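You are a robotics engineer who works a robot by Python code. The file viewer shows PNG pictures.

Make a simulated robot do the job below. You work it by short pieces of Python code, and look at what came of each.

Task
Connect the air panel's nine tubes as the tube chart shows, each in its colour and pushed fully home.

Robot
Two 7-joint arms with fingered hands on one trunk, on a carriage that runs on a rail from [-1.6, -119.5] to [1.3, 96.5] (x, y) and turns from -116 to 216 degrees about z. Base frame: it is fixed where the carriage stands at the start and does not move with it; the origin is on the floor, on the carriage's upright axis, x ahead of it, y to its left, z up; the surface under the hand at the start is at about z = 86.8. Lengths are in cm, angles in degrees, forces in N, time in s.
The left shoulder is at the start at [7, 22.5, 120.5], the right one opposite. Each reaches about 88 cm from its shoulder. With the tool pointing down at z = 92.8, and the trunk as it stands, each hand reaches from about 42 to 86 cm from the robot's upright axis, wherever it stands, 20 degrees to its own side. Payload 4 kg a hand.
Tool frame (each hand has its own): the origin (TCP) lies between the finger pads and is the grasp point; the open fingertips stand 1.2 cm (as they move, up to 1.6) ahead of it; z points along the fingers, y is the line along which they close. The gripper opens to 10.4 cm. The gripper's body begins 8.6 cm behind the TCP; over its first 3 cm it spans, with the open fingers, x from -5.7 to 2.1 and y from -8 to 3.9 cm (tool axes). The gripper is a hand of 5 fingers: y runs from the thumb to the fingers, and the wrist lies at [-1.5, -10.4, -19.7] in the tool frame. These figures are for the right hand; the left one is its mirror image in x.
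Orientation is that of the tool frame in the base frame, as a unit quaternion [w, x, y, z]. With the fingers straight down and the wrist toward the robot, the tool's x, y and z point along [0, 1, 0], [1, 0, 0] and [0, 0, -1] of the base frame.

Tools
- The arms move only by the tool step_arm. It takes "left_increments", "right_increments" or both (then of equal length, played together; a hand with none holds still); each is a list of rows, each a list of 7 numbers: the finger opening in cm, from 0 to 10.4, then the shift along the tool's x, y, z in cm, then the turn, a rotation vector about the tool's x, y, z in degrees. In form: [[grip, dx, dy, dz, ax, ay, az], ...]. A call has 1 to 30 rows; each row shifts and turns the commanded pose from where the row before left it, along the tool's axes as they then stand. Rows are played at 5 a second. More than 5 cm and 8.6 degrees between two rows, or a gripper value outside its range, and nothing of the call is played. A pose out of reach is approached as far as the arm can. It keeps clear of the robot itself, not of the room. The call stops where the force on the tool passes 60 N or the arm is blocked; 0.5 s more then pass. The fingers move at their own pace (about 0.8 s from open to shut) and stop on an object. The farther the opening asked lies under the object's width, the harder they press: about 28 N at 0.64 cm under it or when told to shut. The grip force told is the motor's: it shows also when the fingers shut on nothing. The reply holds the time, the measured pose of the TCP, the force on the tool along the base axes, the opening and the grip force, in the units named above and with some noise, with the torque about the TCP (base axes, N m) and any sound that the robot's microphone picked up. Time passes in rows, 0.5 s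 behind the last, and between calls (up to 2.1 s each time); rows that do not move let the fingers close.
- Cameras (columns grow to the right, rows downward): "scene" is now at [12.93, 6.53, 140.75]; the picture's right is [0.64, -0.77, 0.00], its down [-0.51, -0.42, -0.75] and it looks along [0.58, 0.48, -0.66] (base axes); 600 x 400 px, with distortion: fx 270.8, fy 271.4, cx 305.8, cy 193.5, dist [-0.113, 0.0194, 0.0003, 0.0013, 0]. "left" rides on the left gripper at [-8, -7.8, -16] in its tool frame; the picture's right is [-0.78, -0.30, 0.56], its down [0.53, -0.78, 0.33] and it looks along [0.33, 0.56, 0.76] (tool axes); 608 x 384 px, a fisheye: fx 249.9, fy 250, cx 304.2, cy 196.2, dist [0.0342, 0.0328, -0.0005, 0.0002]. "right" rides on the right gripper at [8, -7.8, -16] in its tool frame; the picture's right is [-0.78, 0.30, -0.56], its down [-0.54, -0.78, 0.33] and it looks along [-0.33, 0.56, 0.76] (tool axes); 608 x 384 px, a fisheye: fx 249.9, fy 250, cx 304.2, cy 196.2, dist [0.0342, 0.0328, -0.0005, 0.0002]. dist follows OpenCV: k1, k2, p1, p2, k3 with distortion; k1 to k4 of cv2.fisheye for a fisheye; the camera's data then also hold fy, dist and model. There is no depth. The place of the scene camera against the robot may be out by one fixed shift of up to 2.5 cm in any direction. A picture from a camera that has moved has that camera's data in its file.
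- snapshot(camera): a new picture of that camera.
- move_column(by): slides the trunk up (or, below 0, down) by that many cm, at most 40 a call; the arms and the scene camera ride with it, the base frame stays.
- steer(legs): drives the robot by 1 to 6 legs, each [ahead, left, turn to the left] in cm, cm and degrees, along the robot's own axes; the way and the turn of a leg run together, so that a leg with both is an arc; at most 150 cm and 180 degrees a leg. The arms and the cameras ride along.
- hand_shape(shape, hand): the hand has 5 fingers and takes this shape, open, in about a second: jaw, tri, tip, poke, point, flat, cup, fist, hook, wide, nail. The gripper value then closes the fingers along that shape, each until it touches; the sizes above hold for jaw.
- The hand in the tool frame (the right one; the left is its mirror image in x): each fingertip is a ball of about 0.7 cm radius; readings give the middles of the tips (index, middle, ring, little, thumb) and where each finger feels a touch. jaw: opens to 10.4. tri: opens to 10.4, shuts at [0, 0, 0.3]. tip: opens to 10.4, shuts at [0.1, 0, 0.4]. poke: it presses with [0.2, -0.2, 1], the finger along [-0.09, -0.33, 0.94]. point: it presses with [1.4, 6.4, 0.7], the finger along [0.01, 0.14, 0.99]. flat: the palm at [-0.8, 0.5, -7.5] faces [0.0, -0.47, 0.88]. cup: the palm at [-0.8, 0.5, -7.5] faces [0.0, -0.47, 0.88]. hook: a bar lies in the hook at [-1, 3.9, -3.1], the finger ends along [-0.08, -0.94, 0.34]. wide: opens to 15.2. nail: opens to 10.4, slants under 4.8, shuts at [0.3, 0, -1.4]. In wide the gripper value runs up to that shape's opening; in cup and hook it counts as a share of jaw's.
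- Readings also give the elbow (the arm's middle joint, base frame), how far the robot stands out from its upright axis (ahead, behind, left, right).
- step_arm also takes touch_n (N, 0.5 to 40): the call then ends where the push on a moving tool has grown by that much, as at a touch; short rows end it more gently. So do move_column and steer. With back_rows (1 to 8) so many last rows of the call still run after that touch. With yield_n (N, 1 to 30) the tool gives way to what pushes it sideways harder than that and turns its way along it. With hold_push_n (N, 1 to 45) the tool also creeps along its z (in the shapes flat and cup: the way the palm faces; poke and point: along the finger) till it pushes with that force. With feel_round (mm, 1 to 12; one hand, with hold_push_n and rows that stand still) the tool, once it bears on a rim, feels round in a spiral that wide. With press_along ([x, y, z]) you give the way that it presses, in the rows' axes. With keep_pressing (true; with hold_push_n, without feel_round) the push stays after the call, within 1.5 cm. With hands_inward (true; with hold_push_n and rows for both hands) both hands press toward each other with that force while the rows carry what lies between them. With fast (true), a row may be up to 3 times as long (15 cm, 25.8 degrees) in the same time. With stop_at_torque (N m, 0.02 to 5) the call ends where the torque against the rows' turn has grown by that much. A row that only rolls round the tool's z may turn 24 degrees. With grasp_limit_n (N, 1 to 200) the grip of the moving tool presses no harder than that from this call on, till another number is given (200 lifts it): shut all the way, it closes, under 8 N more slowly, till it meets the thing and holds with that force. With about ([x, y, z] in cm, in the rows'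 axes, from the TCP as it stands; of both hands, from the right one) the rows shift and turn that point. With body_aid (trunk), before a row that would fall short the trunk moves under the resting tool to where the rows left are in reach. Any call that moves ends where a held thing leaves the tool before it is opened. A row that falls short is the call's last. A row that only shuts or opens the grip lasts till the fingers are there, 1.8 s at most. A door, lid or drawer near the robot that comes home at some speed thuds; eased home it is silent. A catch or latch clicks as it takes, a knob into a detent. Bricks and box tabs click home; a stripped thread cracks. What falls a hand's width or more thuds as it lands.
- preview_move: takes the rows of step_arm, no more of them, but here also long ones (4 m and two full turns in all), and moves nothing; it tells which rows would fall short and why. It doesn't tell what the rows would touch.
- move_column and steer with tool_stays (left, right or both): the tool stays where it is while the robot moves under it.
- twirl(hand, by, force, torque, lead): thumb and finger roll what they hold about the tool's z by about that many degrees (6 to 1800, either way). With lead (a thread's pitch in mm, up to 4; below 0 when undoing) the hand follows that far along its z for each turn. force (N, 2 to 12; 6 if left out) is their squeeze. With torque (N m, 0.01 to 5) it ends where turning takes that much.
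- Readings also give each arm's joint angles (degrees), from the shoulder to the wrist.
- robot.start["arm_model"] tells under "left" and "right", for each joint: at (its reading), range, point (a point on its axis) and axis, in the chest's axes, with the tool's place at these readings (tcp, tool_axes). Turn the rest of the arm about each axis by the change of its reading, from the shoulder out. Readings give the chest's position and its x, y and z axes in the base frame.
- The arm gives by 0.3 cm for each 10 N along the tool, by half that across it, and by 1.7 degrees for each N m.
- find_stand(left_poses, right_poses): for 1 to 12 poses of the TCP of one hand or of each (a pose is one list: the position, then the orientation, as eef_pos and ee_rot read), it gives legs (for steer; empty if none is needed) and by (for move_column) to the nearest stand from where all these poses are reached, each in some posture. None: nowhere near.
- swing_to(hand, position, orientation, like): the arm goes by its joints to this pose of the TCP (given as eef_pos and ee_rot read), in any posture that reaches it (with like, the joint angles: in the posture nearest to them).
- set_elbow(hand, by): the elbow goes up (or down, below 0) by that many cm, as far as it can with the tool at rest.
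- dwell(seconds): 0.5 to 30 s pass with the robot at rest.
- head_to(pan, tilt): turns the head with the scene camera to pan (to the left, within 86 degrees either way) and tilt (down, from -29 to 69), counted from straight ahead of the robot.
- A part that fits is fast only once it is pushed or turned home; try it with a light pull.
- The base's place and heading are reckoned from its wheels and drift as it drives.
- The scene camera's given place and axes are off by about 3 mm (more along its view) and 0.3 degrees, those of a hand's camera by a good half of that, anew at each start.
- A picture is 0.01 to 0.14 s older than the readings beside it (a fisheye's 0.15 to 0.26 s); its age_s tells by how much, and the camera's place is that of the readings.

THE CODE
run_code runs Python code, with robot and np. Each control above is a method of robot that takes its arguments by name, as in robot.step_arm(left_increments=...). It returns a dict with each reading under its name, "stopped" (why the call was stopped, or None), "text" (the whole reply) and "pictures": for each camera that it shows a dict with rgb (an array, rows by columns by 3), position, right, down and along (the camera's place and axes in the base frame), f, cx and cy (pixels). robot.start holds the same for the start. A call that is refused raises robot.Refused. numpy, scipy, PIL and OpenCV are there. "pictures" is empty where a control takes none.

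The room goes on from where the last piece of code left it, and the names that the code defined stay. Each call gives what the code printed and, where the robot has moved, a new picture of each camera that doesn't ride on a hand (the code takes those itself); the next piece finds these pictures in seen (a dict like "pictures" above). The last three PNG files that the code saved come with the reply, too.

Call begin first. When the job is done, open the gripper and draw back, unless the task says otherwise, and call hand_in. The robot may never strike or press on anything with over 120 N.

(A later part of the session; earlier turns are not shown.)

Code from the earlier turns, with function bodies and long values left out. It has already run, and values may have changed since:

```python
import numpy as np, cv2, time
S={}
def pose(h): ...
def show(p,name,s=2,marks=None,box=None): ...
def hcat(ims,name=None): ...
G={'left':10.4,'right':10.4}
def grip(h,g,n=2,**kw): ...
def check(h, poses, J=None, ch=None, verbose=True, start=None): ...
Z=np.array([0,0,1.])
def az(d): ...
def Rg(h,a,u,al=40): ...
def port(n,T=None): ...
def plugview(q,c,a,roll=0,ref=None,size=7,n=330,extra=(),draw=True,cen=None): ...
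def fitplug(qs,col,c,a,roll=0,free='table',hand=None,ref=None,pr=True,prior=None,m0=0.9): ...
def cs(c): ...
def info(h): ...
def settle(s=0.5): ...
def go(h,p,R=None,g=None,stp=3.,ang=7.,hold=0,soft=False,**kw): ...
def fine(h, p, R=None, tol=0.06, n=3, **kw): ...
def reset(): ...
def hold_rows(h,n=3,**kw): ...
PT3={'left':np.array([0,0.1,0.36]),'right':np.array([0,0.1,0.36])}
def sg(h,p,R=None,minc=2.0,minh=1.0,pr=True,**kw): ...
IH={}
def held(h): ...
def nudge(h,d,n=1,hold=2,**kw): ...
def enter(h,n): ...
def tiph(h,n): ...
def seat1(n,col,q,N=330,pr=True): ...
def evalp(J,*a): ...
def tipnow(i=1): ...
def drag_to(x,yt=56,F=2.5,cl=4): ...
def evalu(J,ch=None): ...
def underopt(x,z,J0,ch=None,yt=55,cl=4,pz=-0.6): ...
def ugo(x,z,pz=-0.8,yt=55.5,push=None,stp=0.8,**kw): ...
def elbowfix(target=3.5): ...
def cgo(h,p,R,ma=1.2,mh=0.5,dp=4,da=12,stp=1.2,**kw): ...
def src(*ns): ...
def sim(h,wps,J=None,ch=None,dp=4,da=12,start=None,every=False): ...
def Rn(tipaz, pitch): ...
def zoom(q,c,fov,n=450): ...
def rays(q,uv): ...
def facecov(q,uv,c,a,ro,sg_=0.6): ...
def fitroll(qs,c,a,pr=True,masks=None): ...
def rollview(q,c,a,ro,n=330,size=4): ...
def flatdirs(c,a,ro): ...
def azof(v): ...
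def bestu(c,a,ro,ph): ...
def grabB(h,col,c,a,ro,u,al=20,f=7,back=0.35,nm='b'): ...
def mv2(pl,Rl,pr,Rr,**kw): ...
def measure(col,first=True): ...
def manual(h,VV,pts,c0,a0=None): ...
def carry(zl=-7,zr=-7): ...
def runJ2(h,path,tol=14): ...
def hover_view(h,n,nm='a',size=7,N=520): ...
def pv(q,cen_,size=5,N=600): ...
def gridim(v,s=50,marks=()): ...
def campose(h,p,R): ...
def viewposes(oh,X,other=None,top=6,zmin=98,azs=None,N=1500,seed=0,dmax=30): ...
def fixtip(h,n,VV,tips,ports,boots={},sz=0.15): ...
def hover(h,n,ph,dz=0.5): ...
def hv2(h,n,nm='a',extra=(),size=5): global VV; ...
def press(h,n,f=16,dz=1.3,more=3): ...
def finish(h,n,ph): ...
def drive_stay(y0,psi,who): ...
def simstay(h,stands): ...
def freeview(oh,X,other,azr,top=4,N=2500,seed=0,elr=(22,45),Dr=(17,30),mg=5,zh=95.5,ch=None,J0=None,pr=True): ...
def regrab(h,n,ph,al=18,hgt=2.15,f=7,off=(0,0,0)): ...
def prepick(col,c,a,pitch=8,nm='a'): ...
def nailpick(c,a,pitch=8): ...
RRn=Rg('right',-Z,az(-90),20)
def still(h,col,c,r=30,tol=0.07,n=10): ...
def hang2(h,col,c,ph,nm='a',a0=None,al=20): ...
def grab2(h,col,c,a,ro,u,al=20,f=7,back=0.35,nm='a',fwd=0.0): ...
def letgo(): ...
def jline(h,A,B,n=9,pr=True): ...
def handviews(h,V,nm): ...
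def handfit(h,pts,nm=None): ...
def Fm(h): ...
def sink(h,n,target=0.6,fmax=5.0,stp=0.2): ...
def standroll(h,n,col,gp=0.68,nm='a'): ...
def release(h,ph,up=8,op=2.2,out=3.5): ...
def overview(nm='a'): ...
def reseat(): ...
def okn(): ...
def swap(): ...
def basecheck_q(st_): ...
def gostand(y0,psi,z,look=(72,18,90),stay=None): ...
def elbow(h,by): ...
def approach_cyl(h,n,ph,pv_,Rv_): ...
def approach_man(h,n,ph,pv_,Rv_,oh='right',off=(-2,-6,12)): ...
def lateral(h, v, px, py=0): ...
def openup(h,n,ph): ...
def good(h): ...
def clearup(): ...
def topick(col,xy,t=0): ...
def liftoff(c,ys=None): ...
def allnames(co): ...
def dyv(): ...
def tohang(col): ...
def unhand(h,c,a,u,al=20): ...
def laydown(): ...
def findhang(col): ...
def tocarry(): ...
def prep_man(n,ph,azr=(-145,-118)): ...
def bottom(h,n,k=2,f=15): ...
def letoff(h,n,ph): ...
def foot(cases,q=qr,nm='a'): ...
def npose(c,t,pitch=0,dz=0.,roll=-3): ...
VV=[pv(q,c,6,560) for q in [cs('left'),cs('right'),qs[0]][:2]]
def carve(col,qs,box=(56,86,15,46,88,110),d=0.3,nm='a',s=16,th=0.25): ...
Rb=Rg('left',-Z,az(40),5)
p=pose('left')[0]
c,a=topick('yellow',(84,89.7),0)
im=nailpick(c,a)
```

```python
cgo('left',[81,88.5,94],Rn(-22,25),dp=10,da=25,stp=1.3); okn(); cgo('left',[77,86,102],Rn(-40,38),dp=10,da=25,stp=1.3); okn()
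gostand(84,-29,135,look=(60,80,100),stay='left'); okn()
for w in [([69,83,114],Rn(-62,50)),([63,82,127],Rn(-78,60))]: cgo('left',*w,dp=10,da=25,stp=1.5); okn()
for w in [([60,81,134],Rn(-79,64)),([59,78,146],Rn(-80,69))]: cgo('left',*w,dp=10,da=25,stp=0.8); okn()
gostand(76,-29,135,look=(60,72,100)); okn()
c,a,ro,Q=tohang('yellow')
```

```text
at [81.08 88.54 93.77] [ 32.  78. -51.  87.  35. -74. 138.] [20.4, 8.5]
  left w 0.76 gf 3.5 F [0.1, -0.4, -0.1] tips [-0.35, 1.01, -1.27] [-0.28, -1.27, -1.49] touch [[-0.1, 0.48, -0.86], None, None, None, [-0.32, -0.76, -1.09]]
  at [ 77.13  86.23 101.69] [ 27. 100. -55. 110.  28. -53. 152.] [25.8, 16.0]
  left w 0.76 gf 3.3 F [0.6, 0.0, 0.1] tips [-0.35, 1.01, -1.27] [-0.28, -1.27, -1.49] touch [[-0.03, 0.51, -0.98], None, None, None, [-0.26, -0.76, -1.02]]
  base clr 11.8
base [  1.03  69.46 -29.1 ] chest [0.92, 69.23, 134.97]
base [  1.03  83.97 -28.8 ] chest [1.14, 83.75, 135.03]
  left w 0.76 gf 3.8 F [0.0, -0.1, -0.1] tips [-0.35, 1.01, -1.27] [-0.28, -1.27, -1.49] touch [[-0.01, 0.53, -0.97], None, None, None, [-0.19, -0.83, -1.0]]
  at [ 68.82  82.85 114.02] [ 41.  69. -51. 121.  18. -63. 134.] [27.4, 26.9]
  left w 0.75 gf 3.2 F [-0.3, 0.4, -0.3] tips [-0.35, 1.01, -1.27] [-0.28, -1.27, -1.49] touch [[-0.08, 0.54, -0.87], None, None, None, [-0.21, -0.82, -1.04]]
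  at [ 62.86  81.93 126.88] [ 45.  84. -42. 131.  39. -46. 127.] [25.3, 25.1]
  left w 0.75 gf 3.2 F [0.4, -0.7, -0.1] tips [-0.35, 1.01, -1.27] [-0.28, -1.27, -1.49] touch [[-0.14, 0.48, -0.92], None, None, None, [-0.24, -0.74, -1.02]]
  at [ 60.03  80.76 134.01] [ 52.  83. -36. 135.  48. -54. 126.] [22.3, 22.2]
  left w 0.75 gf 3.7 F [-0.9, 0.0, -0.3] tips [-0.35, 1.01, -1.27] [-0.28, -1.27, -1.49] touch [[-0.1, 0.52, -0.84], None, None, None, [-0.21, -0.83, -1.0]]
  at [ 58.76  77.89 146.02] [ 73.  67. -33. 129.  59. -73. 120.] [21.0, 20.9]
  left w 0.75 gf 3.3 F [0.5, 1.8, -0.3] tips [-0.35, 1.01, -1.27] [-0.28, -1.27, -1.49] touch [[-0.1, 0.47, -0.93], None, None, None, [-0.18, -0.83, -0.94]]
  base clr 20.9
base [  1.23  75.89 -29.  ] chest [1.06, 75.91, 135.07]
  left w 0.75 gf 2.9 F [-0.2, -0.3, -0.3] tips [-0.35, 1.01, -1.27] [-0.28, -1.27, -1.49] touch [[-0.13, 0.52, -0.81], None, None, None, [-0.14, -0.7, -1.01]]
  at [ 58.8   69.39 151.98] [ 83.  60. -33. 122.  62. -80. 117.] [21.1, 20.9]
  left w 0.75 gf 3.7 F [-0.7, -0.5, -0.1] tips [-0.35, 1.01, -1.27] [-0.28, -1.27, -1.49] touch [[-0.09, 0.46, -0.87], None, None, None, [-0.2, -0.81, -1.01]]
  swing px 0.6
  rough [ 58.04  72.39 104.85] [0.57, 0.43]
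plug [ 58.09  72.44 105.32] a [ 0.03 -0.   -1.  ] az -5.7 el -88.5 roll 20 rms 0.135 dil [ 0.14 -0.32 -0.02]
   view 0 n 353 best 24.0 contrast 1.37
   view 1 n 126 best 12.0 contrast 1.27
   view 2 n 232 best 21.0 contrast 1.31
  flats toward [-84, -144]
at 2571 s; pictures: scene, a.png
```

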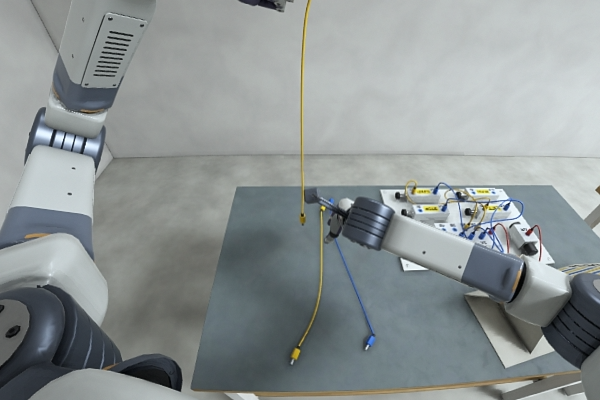

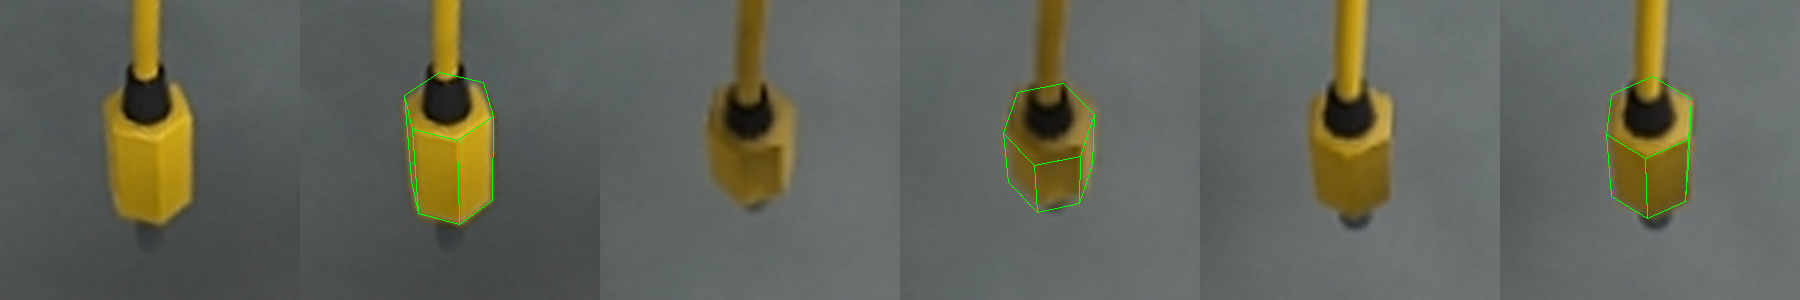

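```python
u=bestu(c,a,ro,-90)[0]; print(azof(u)); grab2('right','yellow',c,a,ro,u,fwd=0.0); hold_rows('right',2,grasp_limit_n=5.5); info('right')
```

```text
-84.00184506567453
   [ 58.5  67.3 106. ] err 0.0 marg 27 arm 11.0 chart hand 17.4 table [  77.    4.  -92.   78. -118.   44. -126.]
   [ 58.   72.3 106. ] err 0.0 marg 21 arm 13.5 chart hand 18.6 table [  77.   -2.  -93.   77. -123.   46. -119.]
  correction [-0.06  0.45 -0.  ]
  right w 0.55 gf 5.2 F [-0.1, 0.9, 0.3] tips [0.9, 0.62, 0.34] [0.12, -1.18, 0.27] touch [[0.36, 0.44, 0.12], [-0.72, 0.65, 0.3], None, None, [-0.2, -0.67, 0.33]]
  right w 0.59 gf 4.0 F [0.1, -0.3, -0.5] tips [0.9, 0.67, 0.41] [0.12, -1.18, 0.27] touch [[0.4, 0.39, 0.25], [-0.71, 0.63, 0.35], None, None, [-0.2, -0.7, 0.21]]
at 2579 s; pictures: scene, a.png
```

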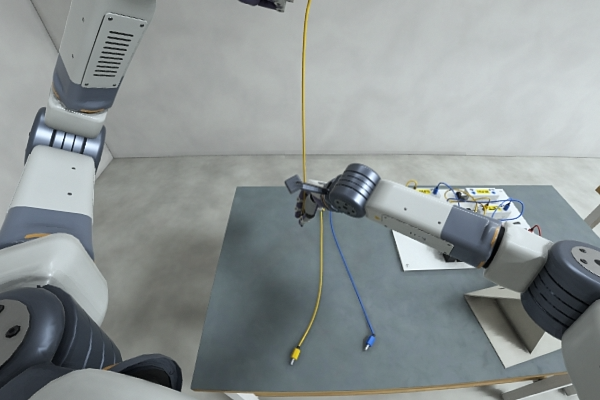

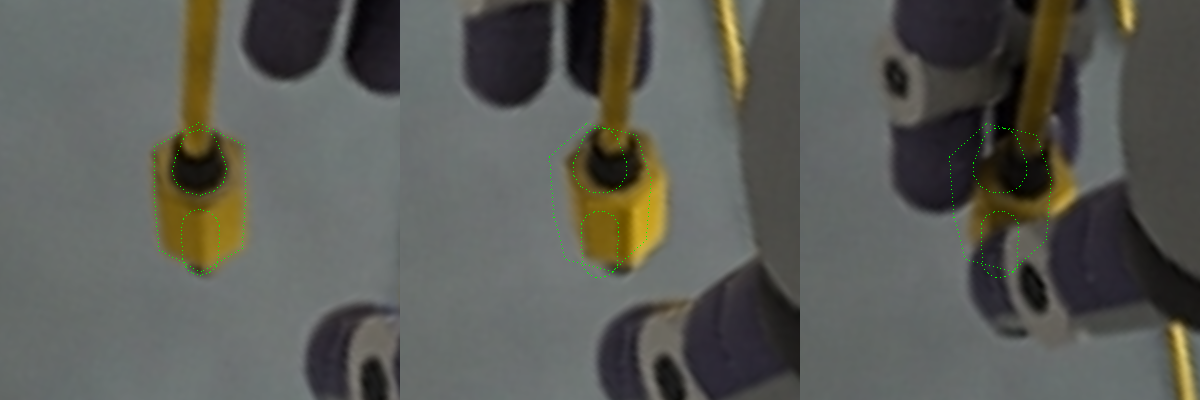

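```python
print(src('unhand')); unhand('right',u) if False else None
```

```text
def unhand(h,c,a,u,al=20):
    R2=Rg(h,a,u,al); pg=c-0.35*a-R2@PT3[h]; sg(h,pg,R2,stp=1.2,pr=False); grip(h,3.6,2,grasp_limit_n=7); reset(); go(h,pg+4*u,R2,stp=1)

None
at 2579 s; pictures: none, as the robot has not moved
```

```python
unhand('right',c+[0,0.3,0],a,u); settle(8); c,a,ro,Q=hang2('right','yellow',c,-90)
```

```text
rough [ 58.04  72.42 104.71] [1.42, 1.11]
plug [ 58.2   72.53 104.97] a [ 0.01 -0.01 -1.  ] az -36.2 el -89.1 roll 21 rms 0.115 dil [ 0.22 -0.22  0.09]
   view 0 n 351 best 24.0 contrast 1.63
   view 1 n 135 best 15.0 contrast 1.41
   view 2 n 233 best 27.0 contrast 1.21
  flats toward [-81, -141]
at 2598 s; pictures: scene, a.png
```

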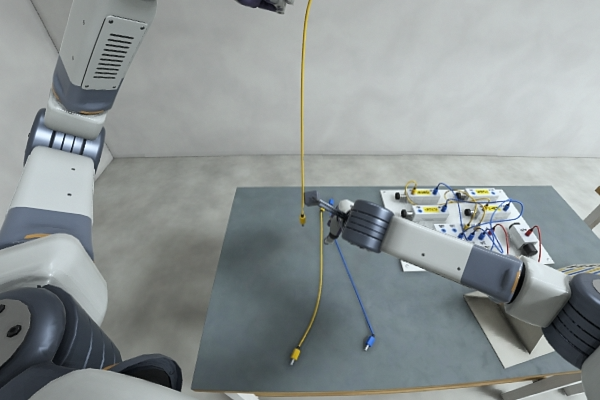

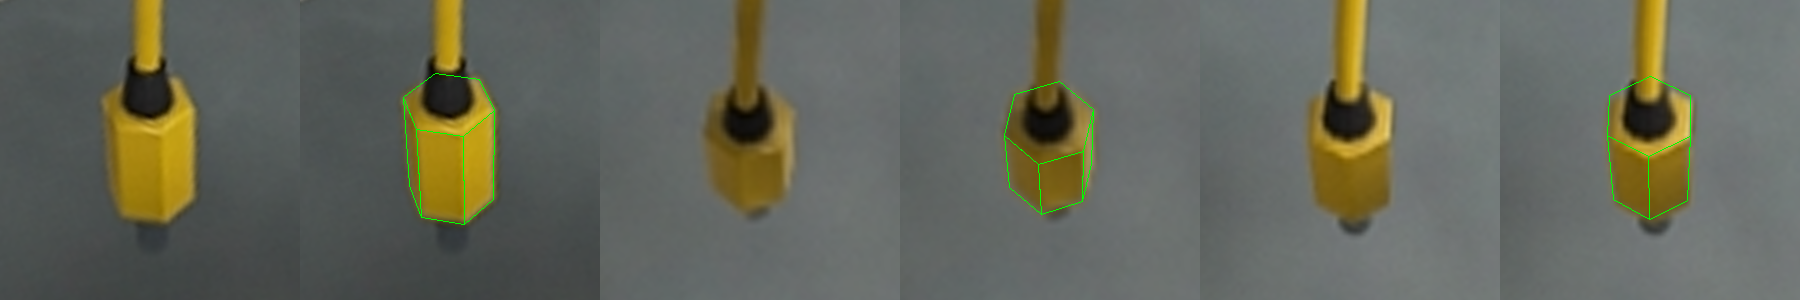

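```python
def grab2(h,col,c,a,ro,u,al=20,f=7,back=0.35,nm='a',fwd=0.0):
    R2=Rg(h,a,u,al); pg=lambda c:c-back*a-R2@(PT3[h]+np.array([fwd*(1 if h=='right' else -1),0,0]))
    o=check(h,[(pg(c)+5*u,R2),(pg(c),R2)]); assert max(x[0] for x in o)<0.05 and min(x[2][0] for x in o)>2.5
    sg(h,pg(c)+6*u,R2,pr=False); sg(h,pg(c)+1.8*u,R2,stp=1.2,pr=False); fine(h,pg(c)+1.8*u,R2,n=1)
    z0=c[2]; c0=c.copy(); a0=a.copy(); C1=[]
    for k in range(3):
        hold_rows(h,2); q=cs(h)
        C1.append(fitplug([q],col,c,a,ro,free='all',prior=lambda cc,aa:np.r_[(aa-a0)*30,(cc[2]-z0)*30],pr=False)[0])
    c1=np.median(C1,axis=0); print('  correction',(np.array(C1)-c0).round(2).tolist()); im=[plugview(q,c1,a,ro,n=400,size=6)]
    if np.linalg.norm(c1-c0)<0.7: c=c1
    go(h,pg(c),R2,stp=0.6,hold=2); fine(h,pg(c),R2,n=1); im.append(plugview(cs(h),c,a,ro,n=400,size=6))
    grip(h,2.4,1,grasp_limit_n=f); G[h]=0.0; hold_rows(h,5,grasp_limit_n=f); info(h); im.append(plugview(cs(h),c,a,ro,n=400,size=6))
    p,R=pose(h); IH[h]=(R.T@(c-p),R.T@a,0.); hcat(im,nm); return R2
u=bestu(c,a,ro,-90)[0]; grab2('right','yellow',c,a,ro,u,fwd=0.02); hold_rows('right',2,grasp_limit_n=5.5); info('right')
```

```text
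[ 58.9  67.4 105.7] err 0.0 marg 25 arm 10.9 chart hand 16.9 table [  78.    3.  -93.   75. -113.   43. -132.]
   [ 58.1  72.4 105.6] err 0.0 marg 21 arm 14.2 chart hand 18.3 table [  77.   -2.  -94.   75. -118.   44. -125.]
  correction [[0.08, 0.0, -0.0], [0.08, -0.0, -0.0], [0.08, -0.0, -0.0]]
  right w 0.9 gf 7.1 F [-0.4, 0.4, 0.2] tips [0.95, 1.0, 0.39] [0.02, -1.15, 0.31] touch [[0.65, 0.59, 0.29], [-0.52, 0.54, 0.63], None, None, [0.19, -0.68, 0.27]]
  right w 0.84 gf 5.2 F [0.4, -0.3, -1.1] tips [0.86, 1.09, 0.45] [0.06, -1.25, 0.29] touch [[0.66, 0.62, 0.33], [-0.54, 0.46, 0.6], None, None, [0.14, -0.7, 0.34]]
at 2609 s; pictures: scene, a.png
```

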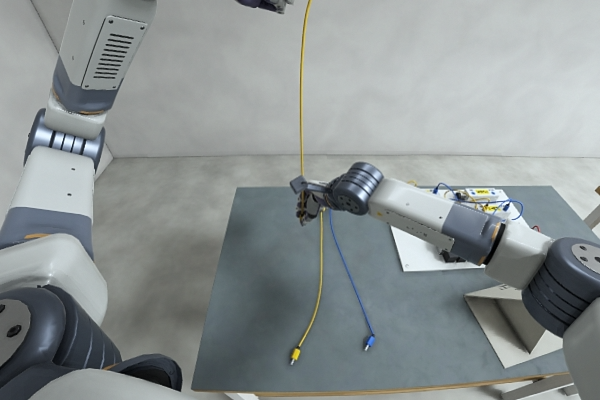

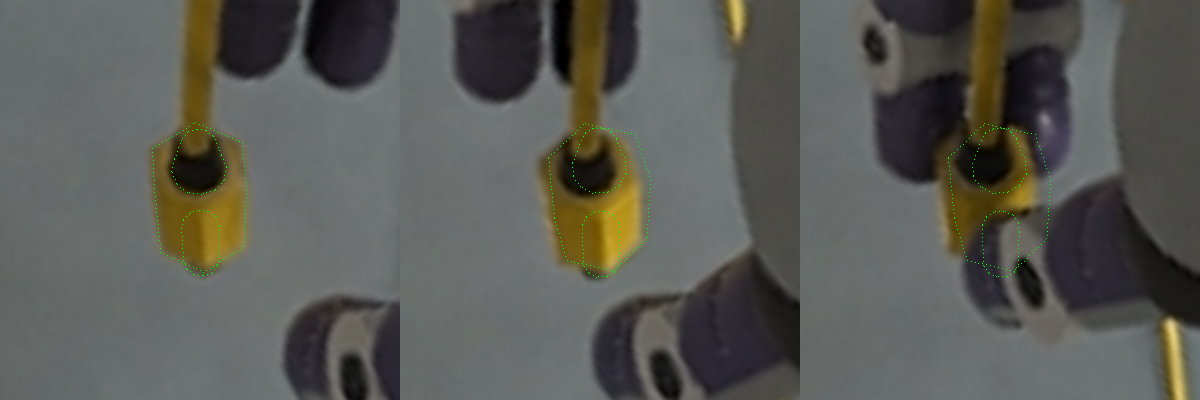

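```python
hold_rows('right',1,grasp_limit_n=6.5); sg('right',dyv()+[58,44,112],RRn); info('right'); laydown()
c=findhang('yellow'); print(c); hcat([show(cs('left'),None,1.2)],'a')
```

```text
right at [ 58.1  64.7 112.2] arm clr 15.0 chart marg 30 [  83.    8.  -90.   84. -116.   52. -118.]
  right w 0.72 gf 6.7 F [-0.1, -0.1, -0.7] tips [0.78, 0.94, 0.46] [0.03, -1.13, 0.36] touch [[0.7, 0.47, 0.26], [-0.61, 0.4, 0.55], None, None, [0.15, -0.72, 0.25]]
  left w 0.75 gf 2.9 F [-0.1, 0.0, -0.1] tips [-0.35, 1.01, -1.27] [-0.28, -1.27, -1.49] touch [[-0.15, 0.5, -0.96], None, None, None, [-0.21, -0.77, -1.03]]
  right w 0.89 gf 6.6 F [0.0, -0.9, -0.7] tips [0.94, 1.05, 0.38] [0.05, -1.15, 0.2] touch [[0.75, 0.57, 0.29], [-0.59, 0.49, 0.62], None, None, [0.21, -0.65, 0.25]]
  right at [ 61.1  66.6 136. ] arm clr 30.4 chart marg 22 [ 108.   -1.  -83.   65.  -88.   64. -131.]
  right w 0.78 gf 6.8 F [-0.3, 0.9, -1.3] tips [0.86, 0.95, 0.44] [-0.08, -1.22, 0.24] touch [[0.68, 0.59, 0.26], [-0.57, 0.39, 0.56], None, None, [0.24, -0.68, 0.4]]
  left at [ 64.   82.7 107.1] arm clr 34.0 table marg 25 [ 44.  81. -60. 119.  43. -52.  87.]
[63.66 69.72 95.91]
at 2644 s; pictures: scene, b.png, a.png
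```

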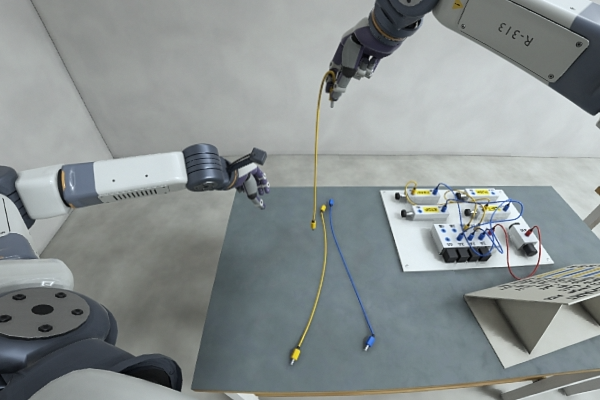

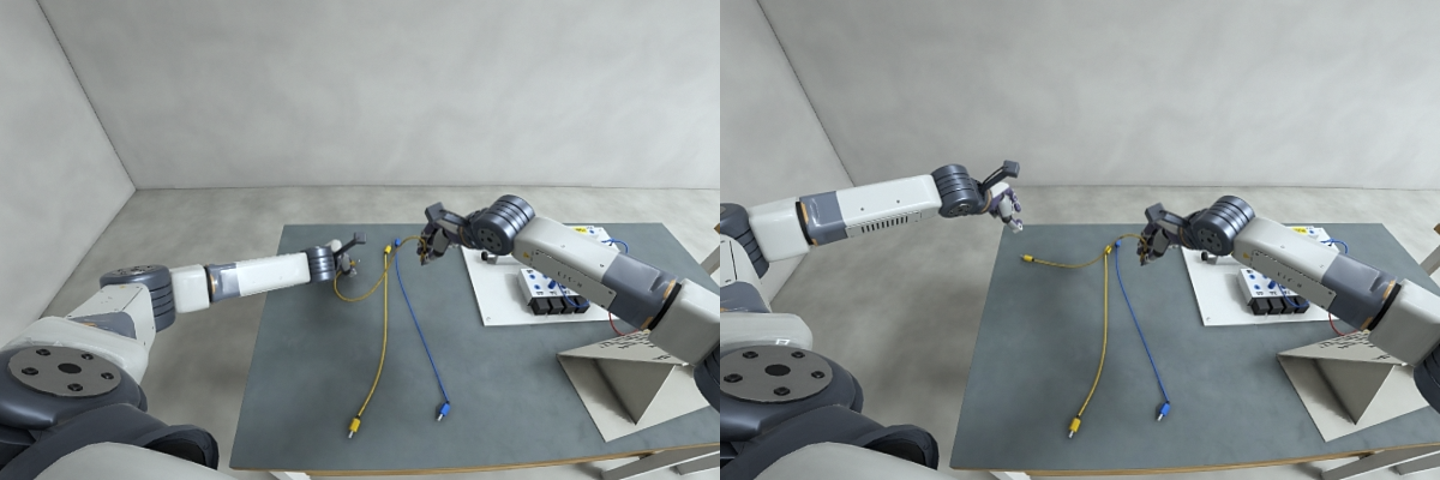

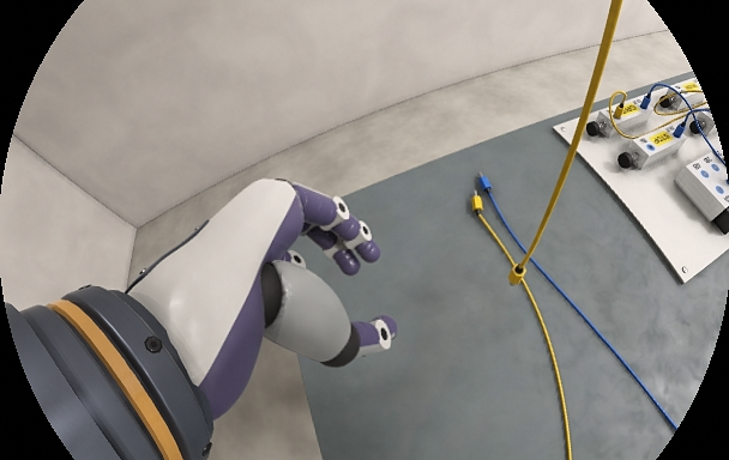

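```python
c,a,ro,Q=hang2('left','yellow',c,90)
```

```text
rough [63.83 69.55 95.71] [2.82, 2.33]
plug [64.25 69.34 95.63] a [-0.01  0.08 -1.  ] az 101.2 el -85.5 roll 15 rms 0.241 dil [-0.05  0.06 -0.1 ]
   view 0 n 363 best 27.0 contrast 1.26
   view 1 n 159 best 30.0 contrast 1.23
   view 2 n 273 best 39.0 contrast 1.09
  flats toward [90, 30]
at 2653 s; pictures: scene, a.png
```

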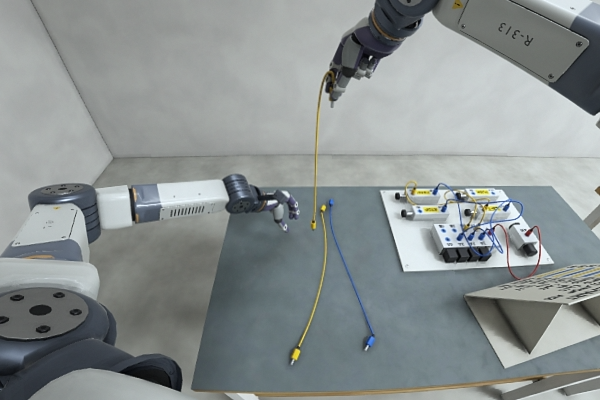

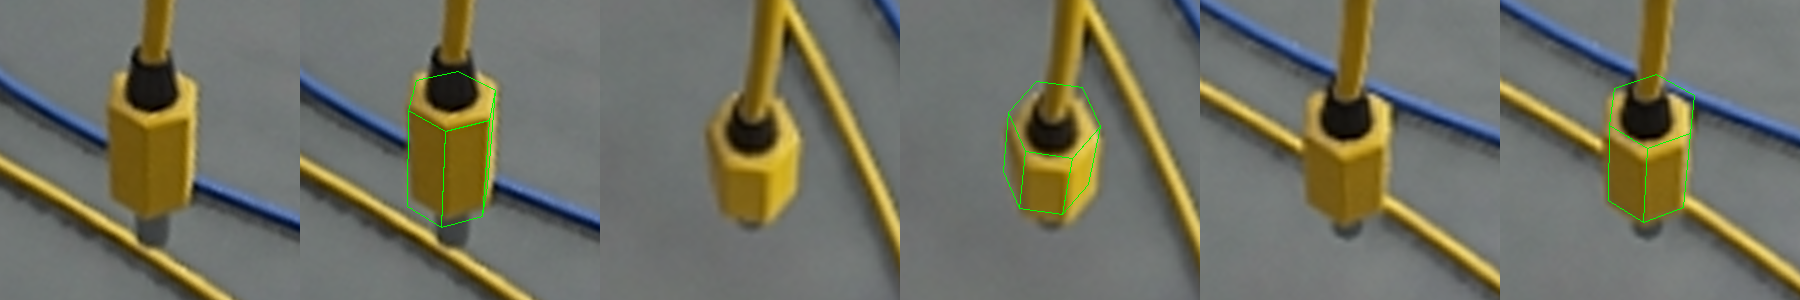

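```python
settle(6); c,a,ro,Q=hang2('left','yellow',c,90)
```

```text
rough [64.14 69.42 95.07] [1.55, 1.29]
plug [64.3  69.33 95.47] a [ 0.02  0.04 -1.  ] az 63.1 el -87.4 roll 20 rms 0.180 dil [ 0.07  0.28 -0.05]
   view 0 n 344 best 33.0 contrast 1.93
   view 1 n 148 best 36.0 contrast 2.37
   view 2 n 271 best 27.0 contrast 1.50
  flats toward [87, 147]
at 2666 s; pictures: scene, a.png
```

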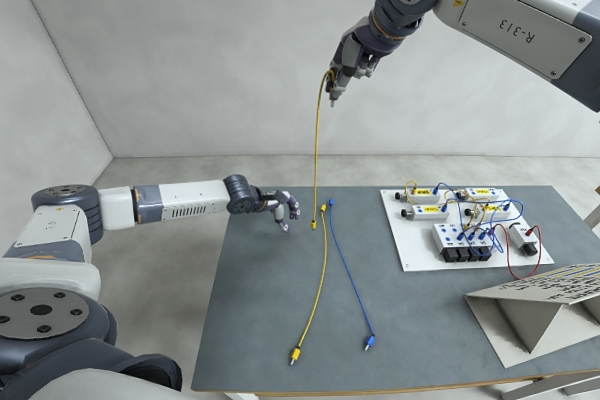

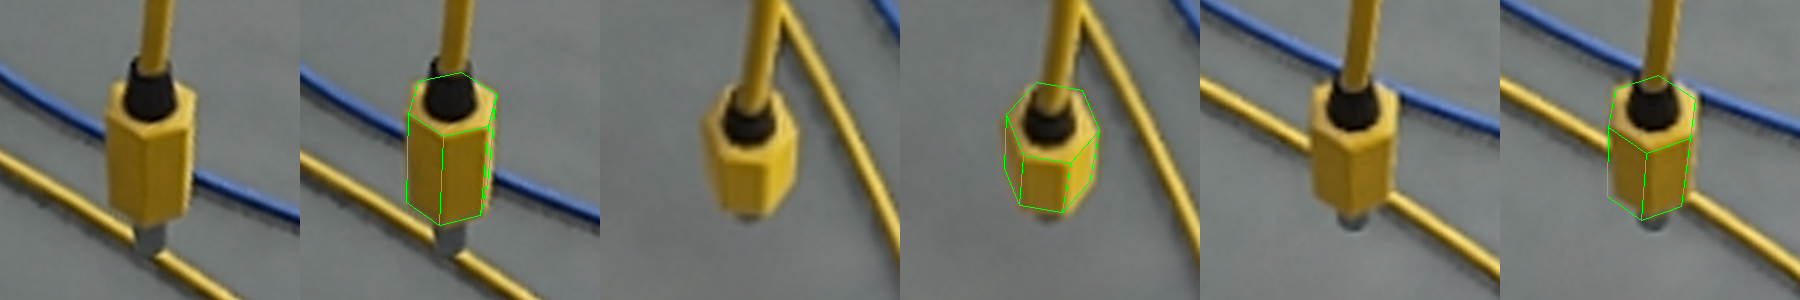

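```python
u=bestu(c,a,ro,90)[0]; grab2('left','yellow',c,a,ro,u,fwd=-0.03); hold_rows('left',2,grasp_limit_n=5); info('left')
```

```text
[64.5 74.4 96.4] err 0.0 marg 37 arm 23.5 table hand 9.1 table [ 39.  61. -63. 107.  26. -54.  90.]
   [64.2 69.4 96.2] err 0.0 marg 40 arm 23.3 table hand 8.8 table [ 42.  53. -64. 104.  24. -60.  90.]
  correction [[0.07, 0.26, -0.0], [0.07, 0.26, -0.0], [0.07, 0.26, -0.0]]
  left w 0.59 gf 7.0 F [-0.9, -1.0, 0.7] tips [-0.95, 0.99, 0.43] [0.02, -1.12, 0.26] touch [[-0.51, 0.7, 0.24], [0.38, 0.66, 0.55], None, None, [0.07, -0.46, 0.29]]
  left w 0.56 gf 4.7 F [-0.4, -0.7, 0.7] tips [-0.95, 0.99, 0.43] [0.02, -1.12, 0.26] touch [[-0.47, 0.72, 0.31], [0.4, 0.77, 0.44], None, None, [0.11, -0.47, 0.31]]
at 2676 s; pictures: scene, a.png
```

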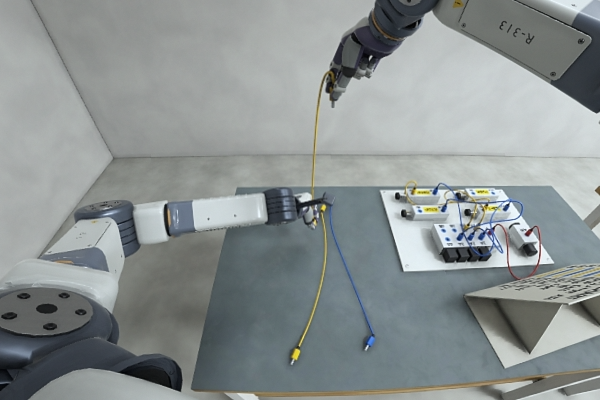

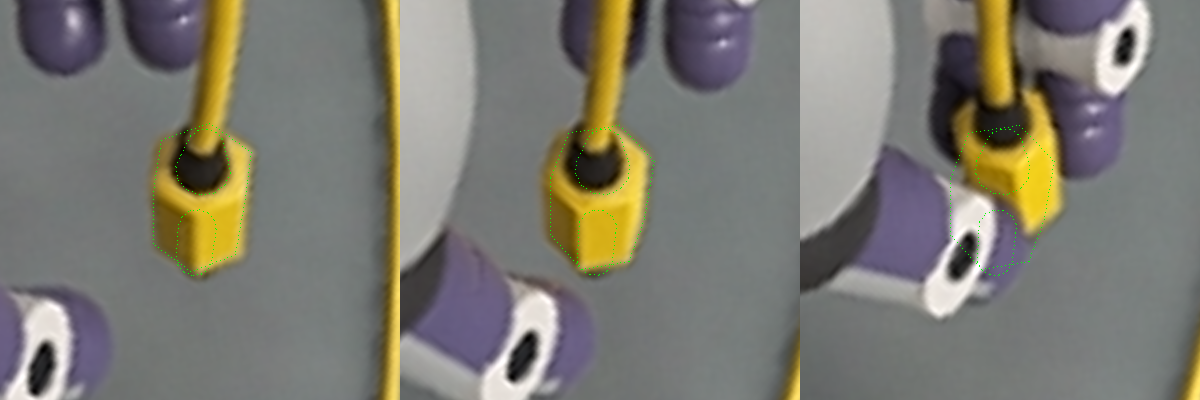

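```python
tocarry(); settle(); ql=cs('left'); qr=cs('right')
hcat([plugview(qr,*held('left'),0,n=420,size=10),plugview(ql,*held('left'),0,n=420,size=7),plugview(ql,*held('right'),0,n=420,size=10),plugview(qr,*held('right'),0,n=420,size=7)],'a')
```

```text
left w 0.74 gf 3.7 F [0.1, -0.3, -0.3] tips [-0.95, 0.99, 0.43] [0.02, -1.12, 0.26] touch [[-0.55, 0.71, 0.29], [0.35, 0.71, 0.5], None, None, [0.0, -0.49, 0.32]]
  right w 0.77 gf 6.8 F [-0.5, 0.1, 0.3] tips [0.83, 1.03, 0.44] [0.01, -1.24, 0.27] touch [[0.69, 0.67, 0.35], [-0.54, 0.4, 0.59], None, None, [0.16, -0.64, 0.37]]
at 2683 s; pictures: scene, a.png
```

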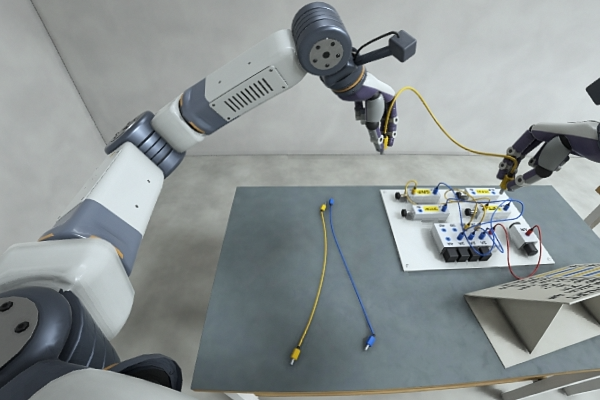

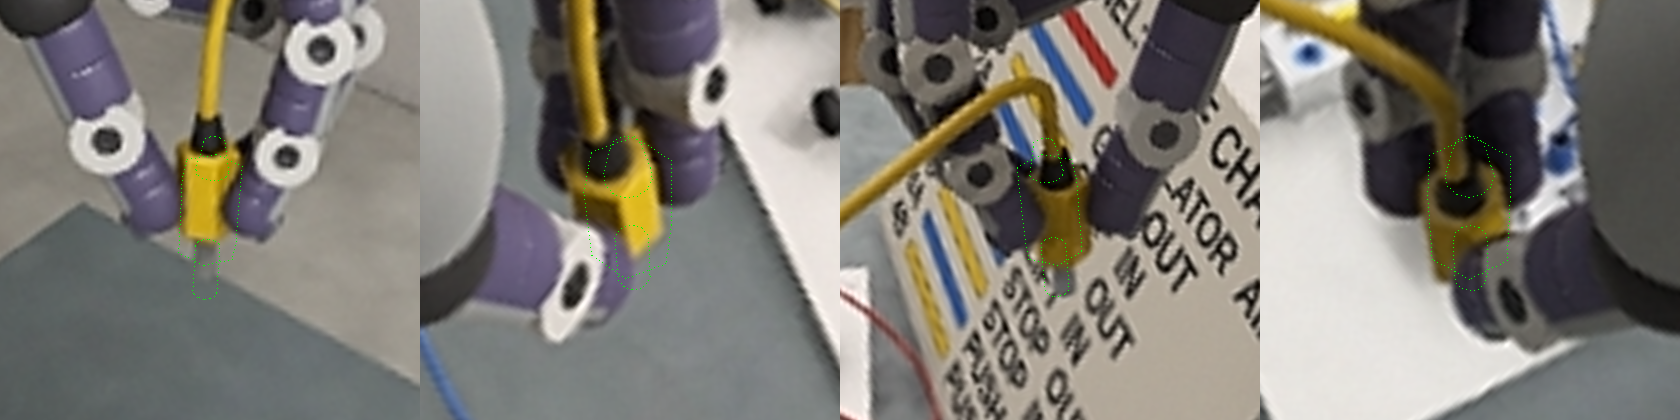

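```python
c_,a_,r_=IH['left']; IH['left']=(c_-0.65*a_,a_,r_)
gostand(36,10,134); h='right'; n='STOPIN'; ph=-88
approach_cyl(h,n,ph,port(n)+[-3,18.5,13],Rg('left',-Z,az(102),50)); hcat([show(cs('left'),None,1.2),show(cs('right'),None,1.2)],'b')
```

```text
base clr 16.6
base [ 0.36 36.   11.1 ] chest [0.49, 35.83, 134.95]
panel [-0.04 -0.06 -0.06] 12 rms 0.068
  right w 0.66 gf 6.6 F [1.2, 0.6, -0.5] tips [0.93, 0.95, 0.44] [0.07, -1.25, 0.31] touch [[0.66, 0.57, 0.25], [-0.48, 0.38, 0.43], None, None, [0.18, -0.62, 0.27]]
[ 52.  22. -53.  66.  70. -35.  40.] [  72.   34. -100.   73. -140.   34.  -96.] [16.8, 8.4]
at 2702 s; pictures: scene, a.png, b.png
```

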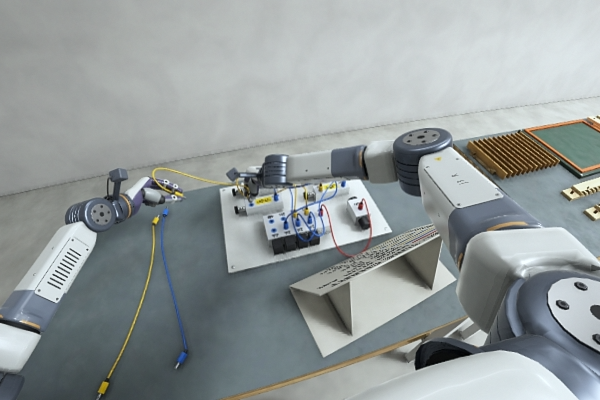

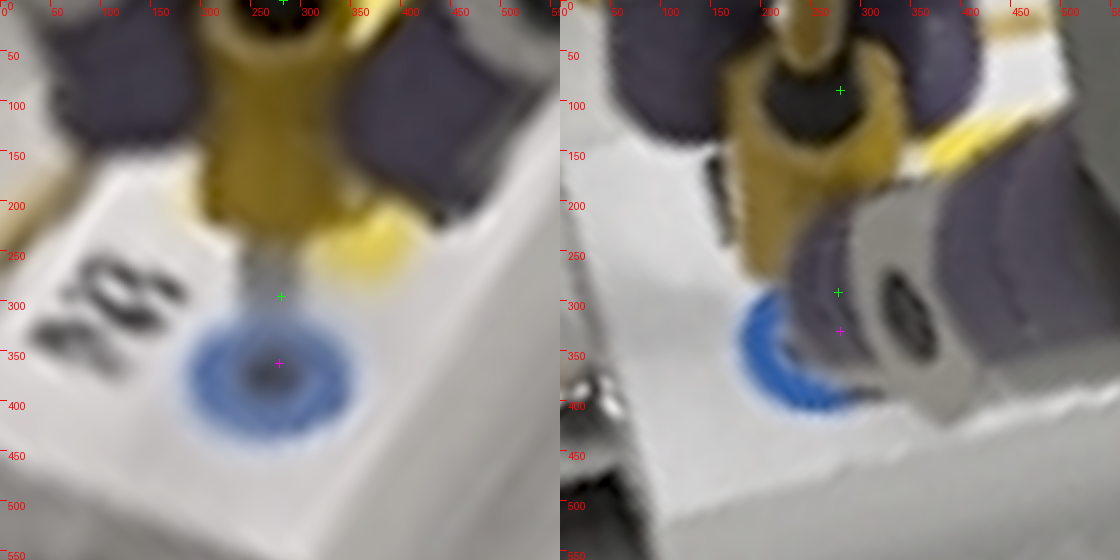

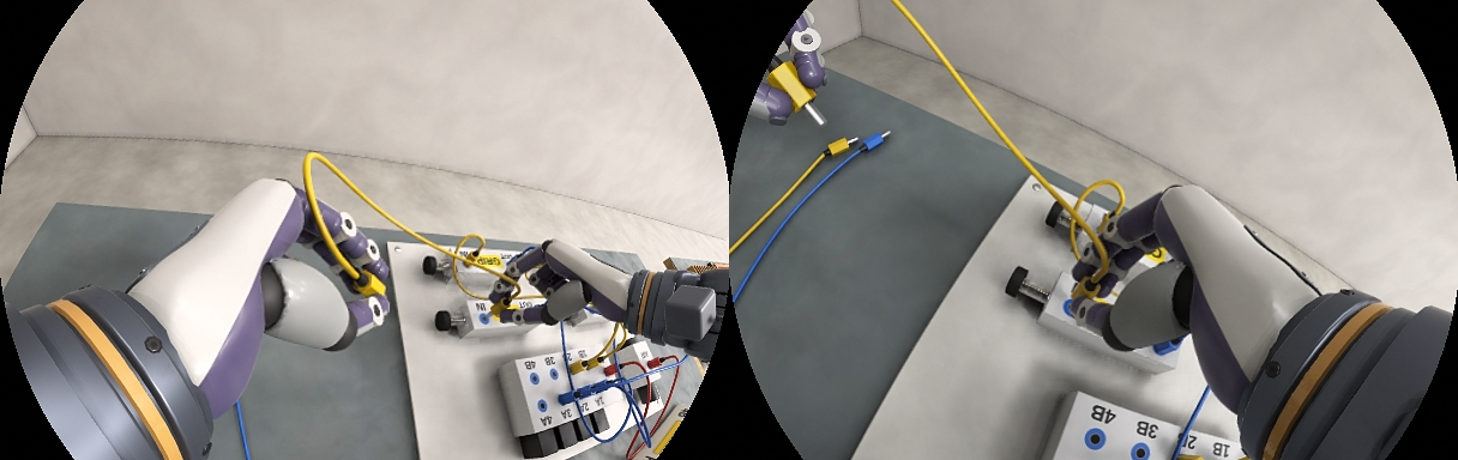

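```python
fixtip(h,n,VV,{0:(270,308)},{0:(271,376),1:(260,342)},{0:(278,5),1:(252,100)},sz=0.3)
def center(h,n):
    c,a=held(h); e=port(n)-(c+2.5*a)
    if np.linalg.norm(e[:2])>0.1: nudge(h,[0.7*e[0],0.7*e[1],0],hold=3)
hover(h,n,ph,0.3); center(h,n); hv2(h,n)
```

```text
tip moved [-0.03  0.12  0.15] boot [-0.06  0.07  0.15] tip-port [-0.06  0.14  1.06] tilt [0.01 0.02] res [0.0, -0.0, -0.2, 0.3, 0.3, -0.1]
  right w 0.66 gf 6.5 F [0.8, 0.7, 0.4] tips [0.93, 0.95, 0.44] [0.07, -1.25, 0.31] touch [[0.73, 0.6, 0.28], [-0.52, 0.36, 0.52], None, None, [0.19, -0.65, 0.36]]
at 2706 s; pictures: scene, a.png
```

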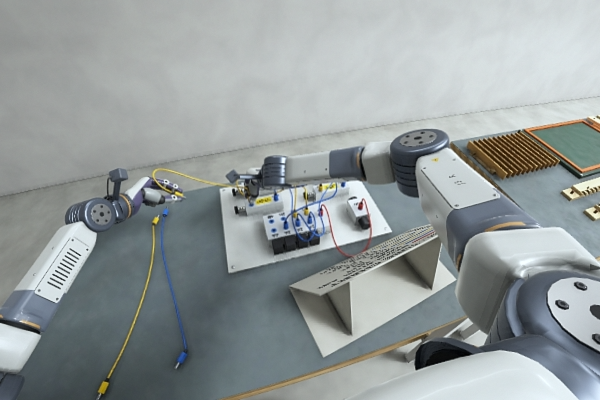

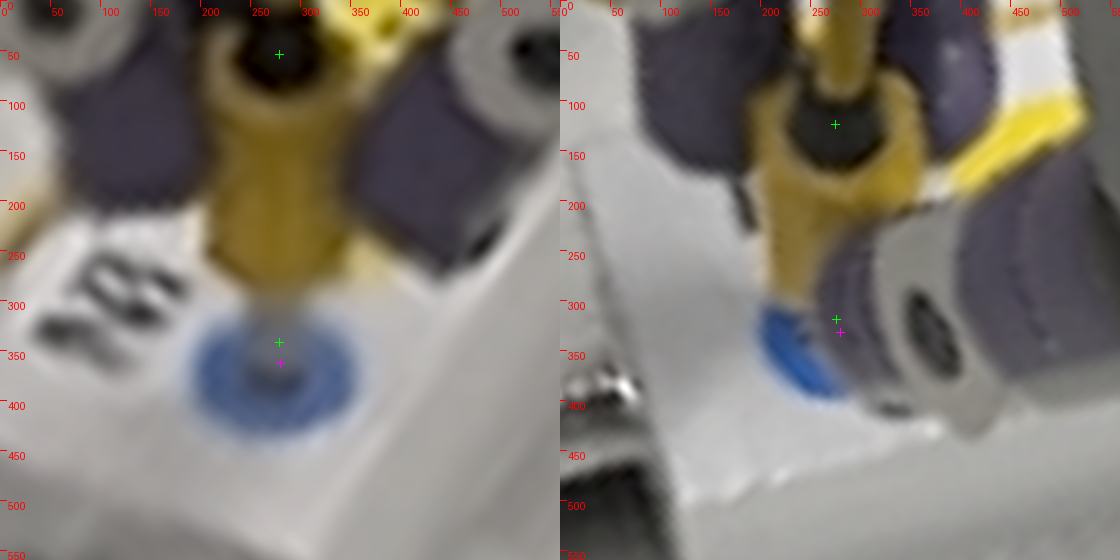

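```python
enter(h,n); print(sink(h,n,0.6)); hv2(h,n); print(tiph(h,n))
```

```text
depth 0.28 F [1.0, -0.5, 3.2] w 0.69 gf 6.3
   sink 0.40 [ 0.5 -0.8  3.3] 0.69
   sink 0.74 [0.9 0.6 2.9] 0.69
True
  right w 0.69 gf 6.2 F [0.9, 0.6, 2.9] tips [0.93, 0.95, 0.44] [0.01, -1.2, 0.29] touch [[0.7, 0.63, 0.26], [-0.48, 0.45, 0.74], None, None, [0.21, -0.61, 0.21]]
2.0365187763556634
at 2710 s; pictures: scene, a.png
```

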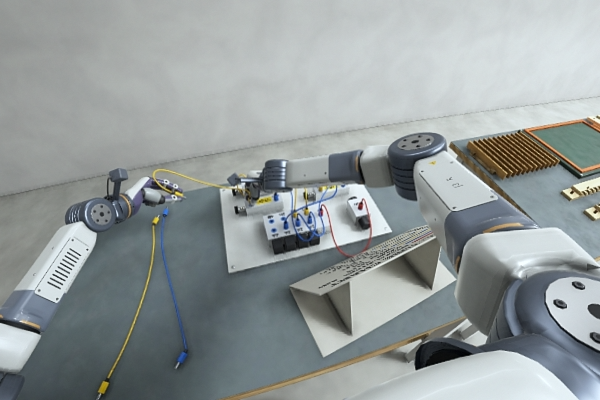

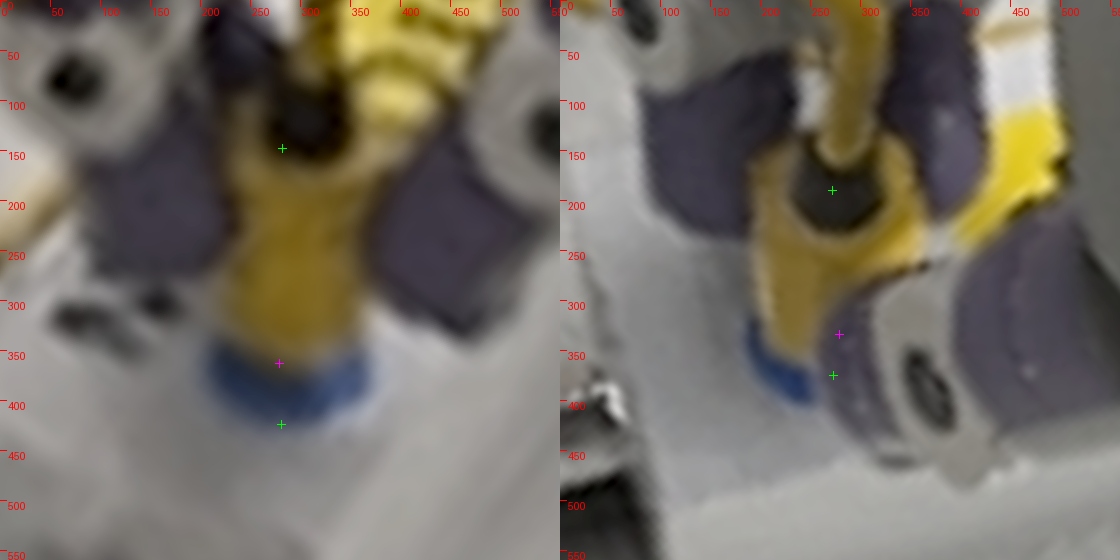

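```python
ok=press(h,n,f=18,dz=1.1); print(ok); hv2(h,n)
```

```text
shove: tips 2.04 -> 1.78 F [-2.0, -1.3, 12.6] w 0.58 gf 18.6
SOUND: heard: snap
  more: tips 1.24 F [-0.1, -2.1, 12.6] w 0.58
True
  right w 0.58 gf 17.9 F [-0.1, -2.1, 12.6] tips [0.78, 1.01, 0.35] [0.13, -1.04, 0.23] touch [[0.72, 0.58, 0.33], [-0.47, 0.42, 1.02], None, None, [0.12, -0.53, 0.35]]
at 2712 s; pictures: scene, a.png
```

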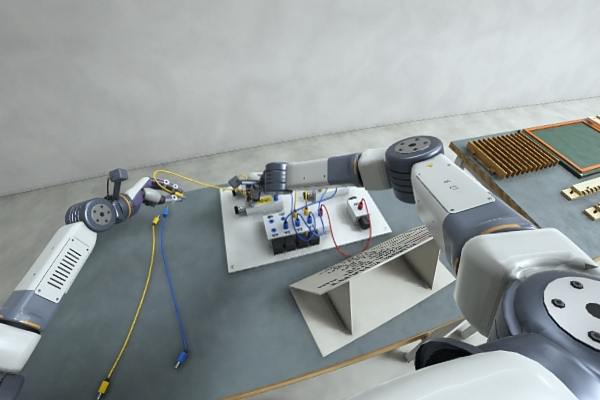

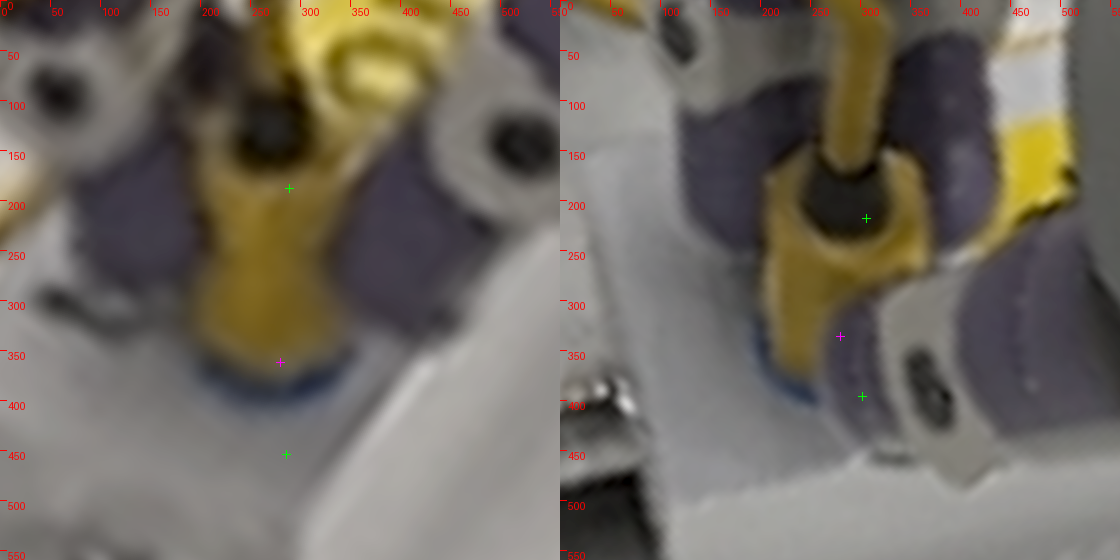

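```python
bottom(h,n); letoff(h,n,ph); settle(); ql=cs('left'); qr=cs('right')
hcat([seat1(n,'yellow',ql),seat1(n,'yellow',qr),seat1('STOPOUT','blue',ql)],'a'); hcat([show(ql,None,1.3),show(qr,None,1.3)],'b')
```

```text
bottom [0.4, -1.9, 13.9] 1.18
  bottom [0.1, -1.3, 14.7] 1.2
  off by [-0.08 -0.18 -0.57] 0.4 [71.1, 33.4, -100.8, 70.2, -138.9, 32.3, -97.1]
  seat STOPIN gap 0.18 err 0.243 elev 48
  seat STOPIN gap 0.58 err 0.163 elev 71
  seat STOPOUT gap -0.10 err 0.153 elev 41
at 2724 s; pictures: scene, a.png, b.png
```

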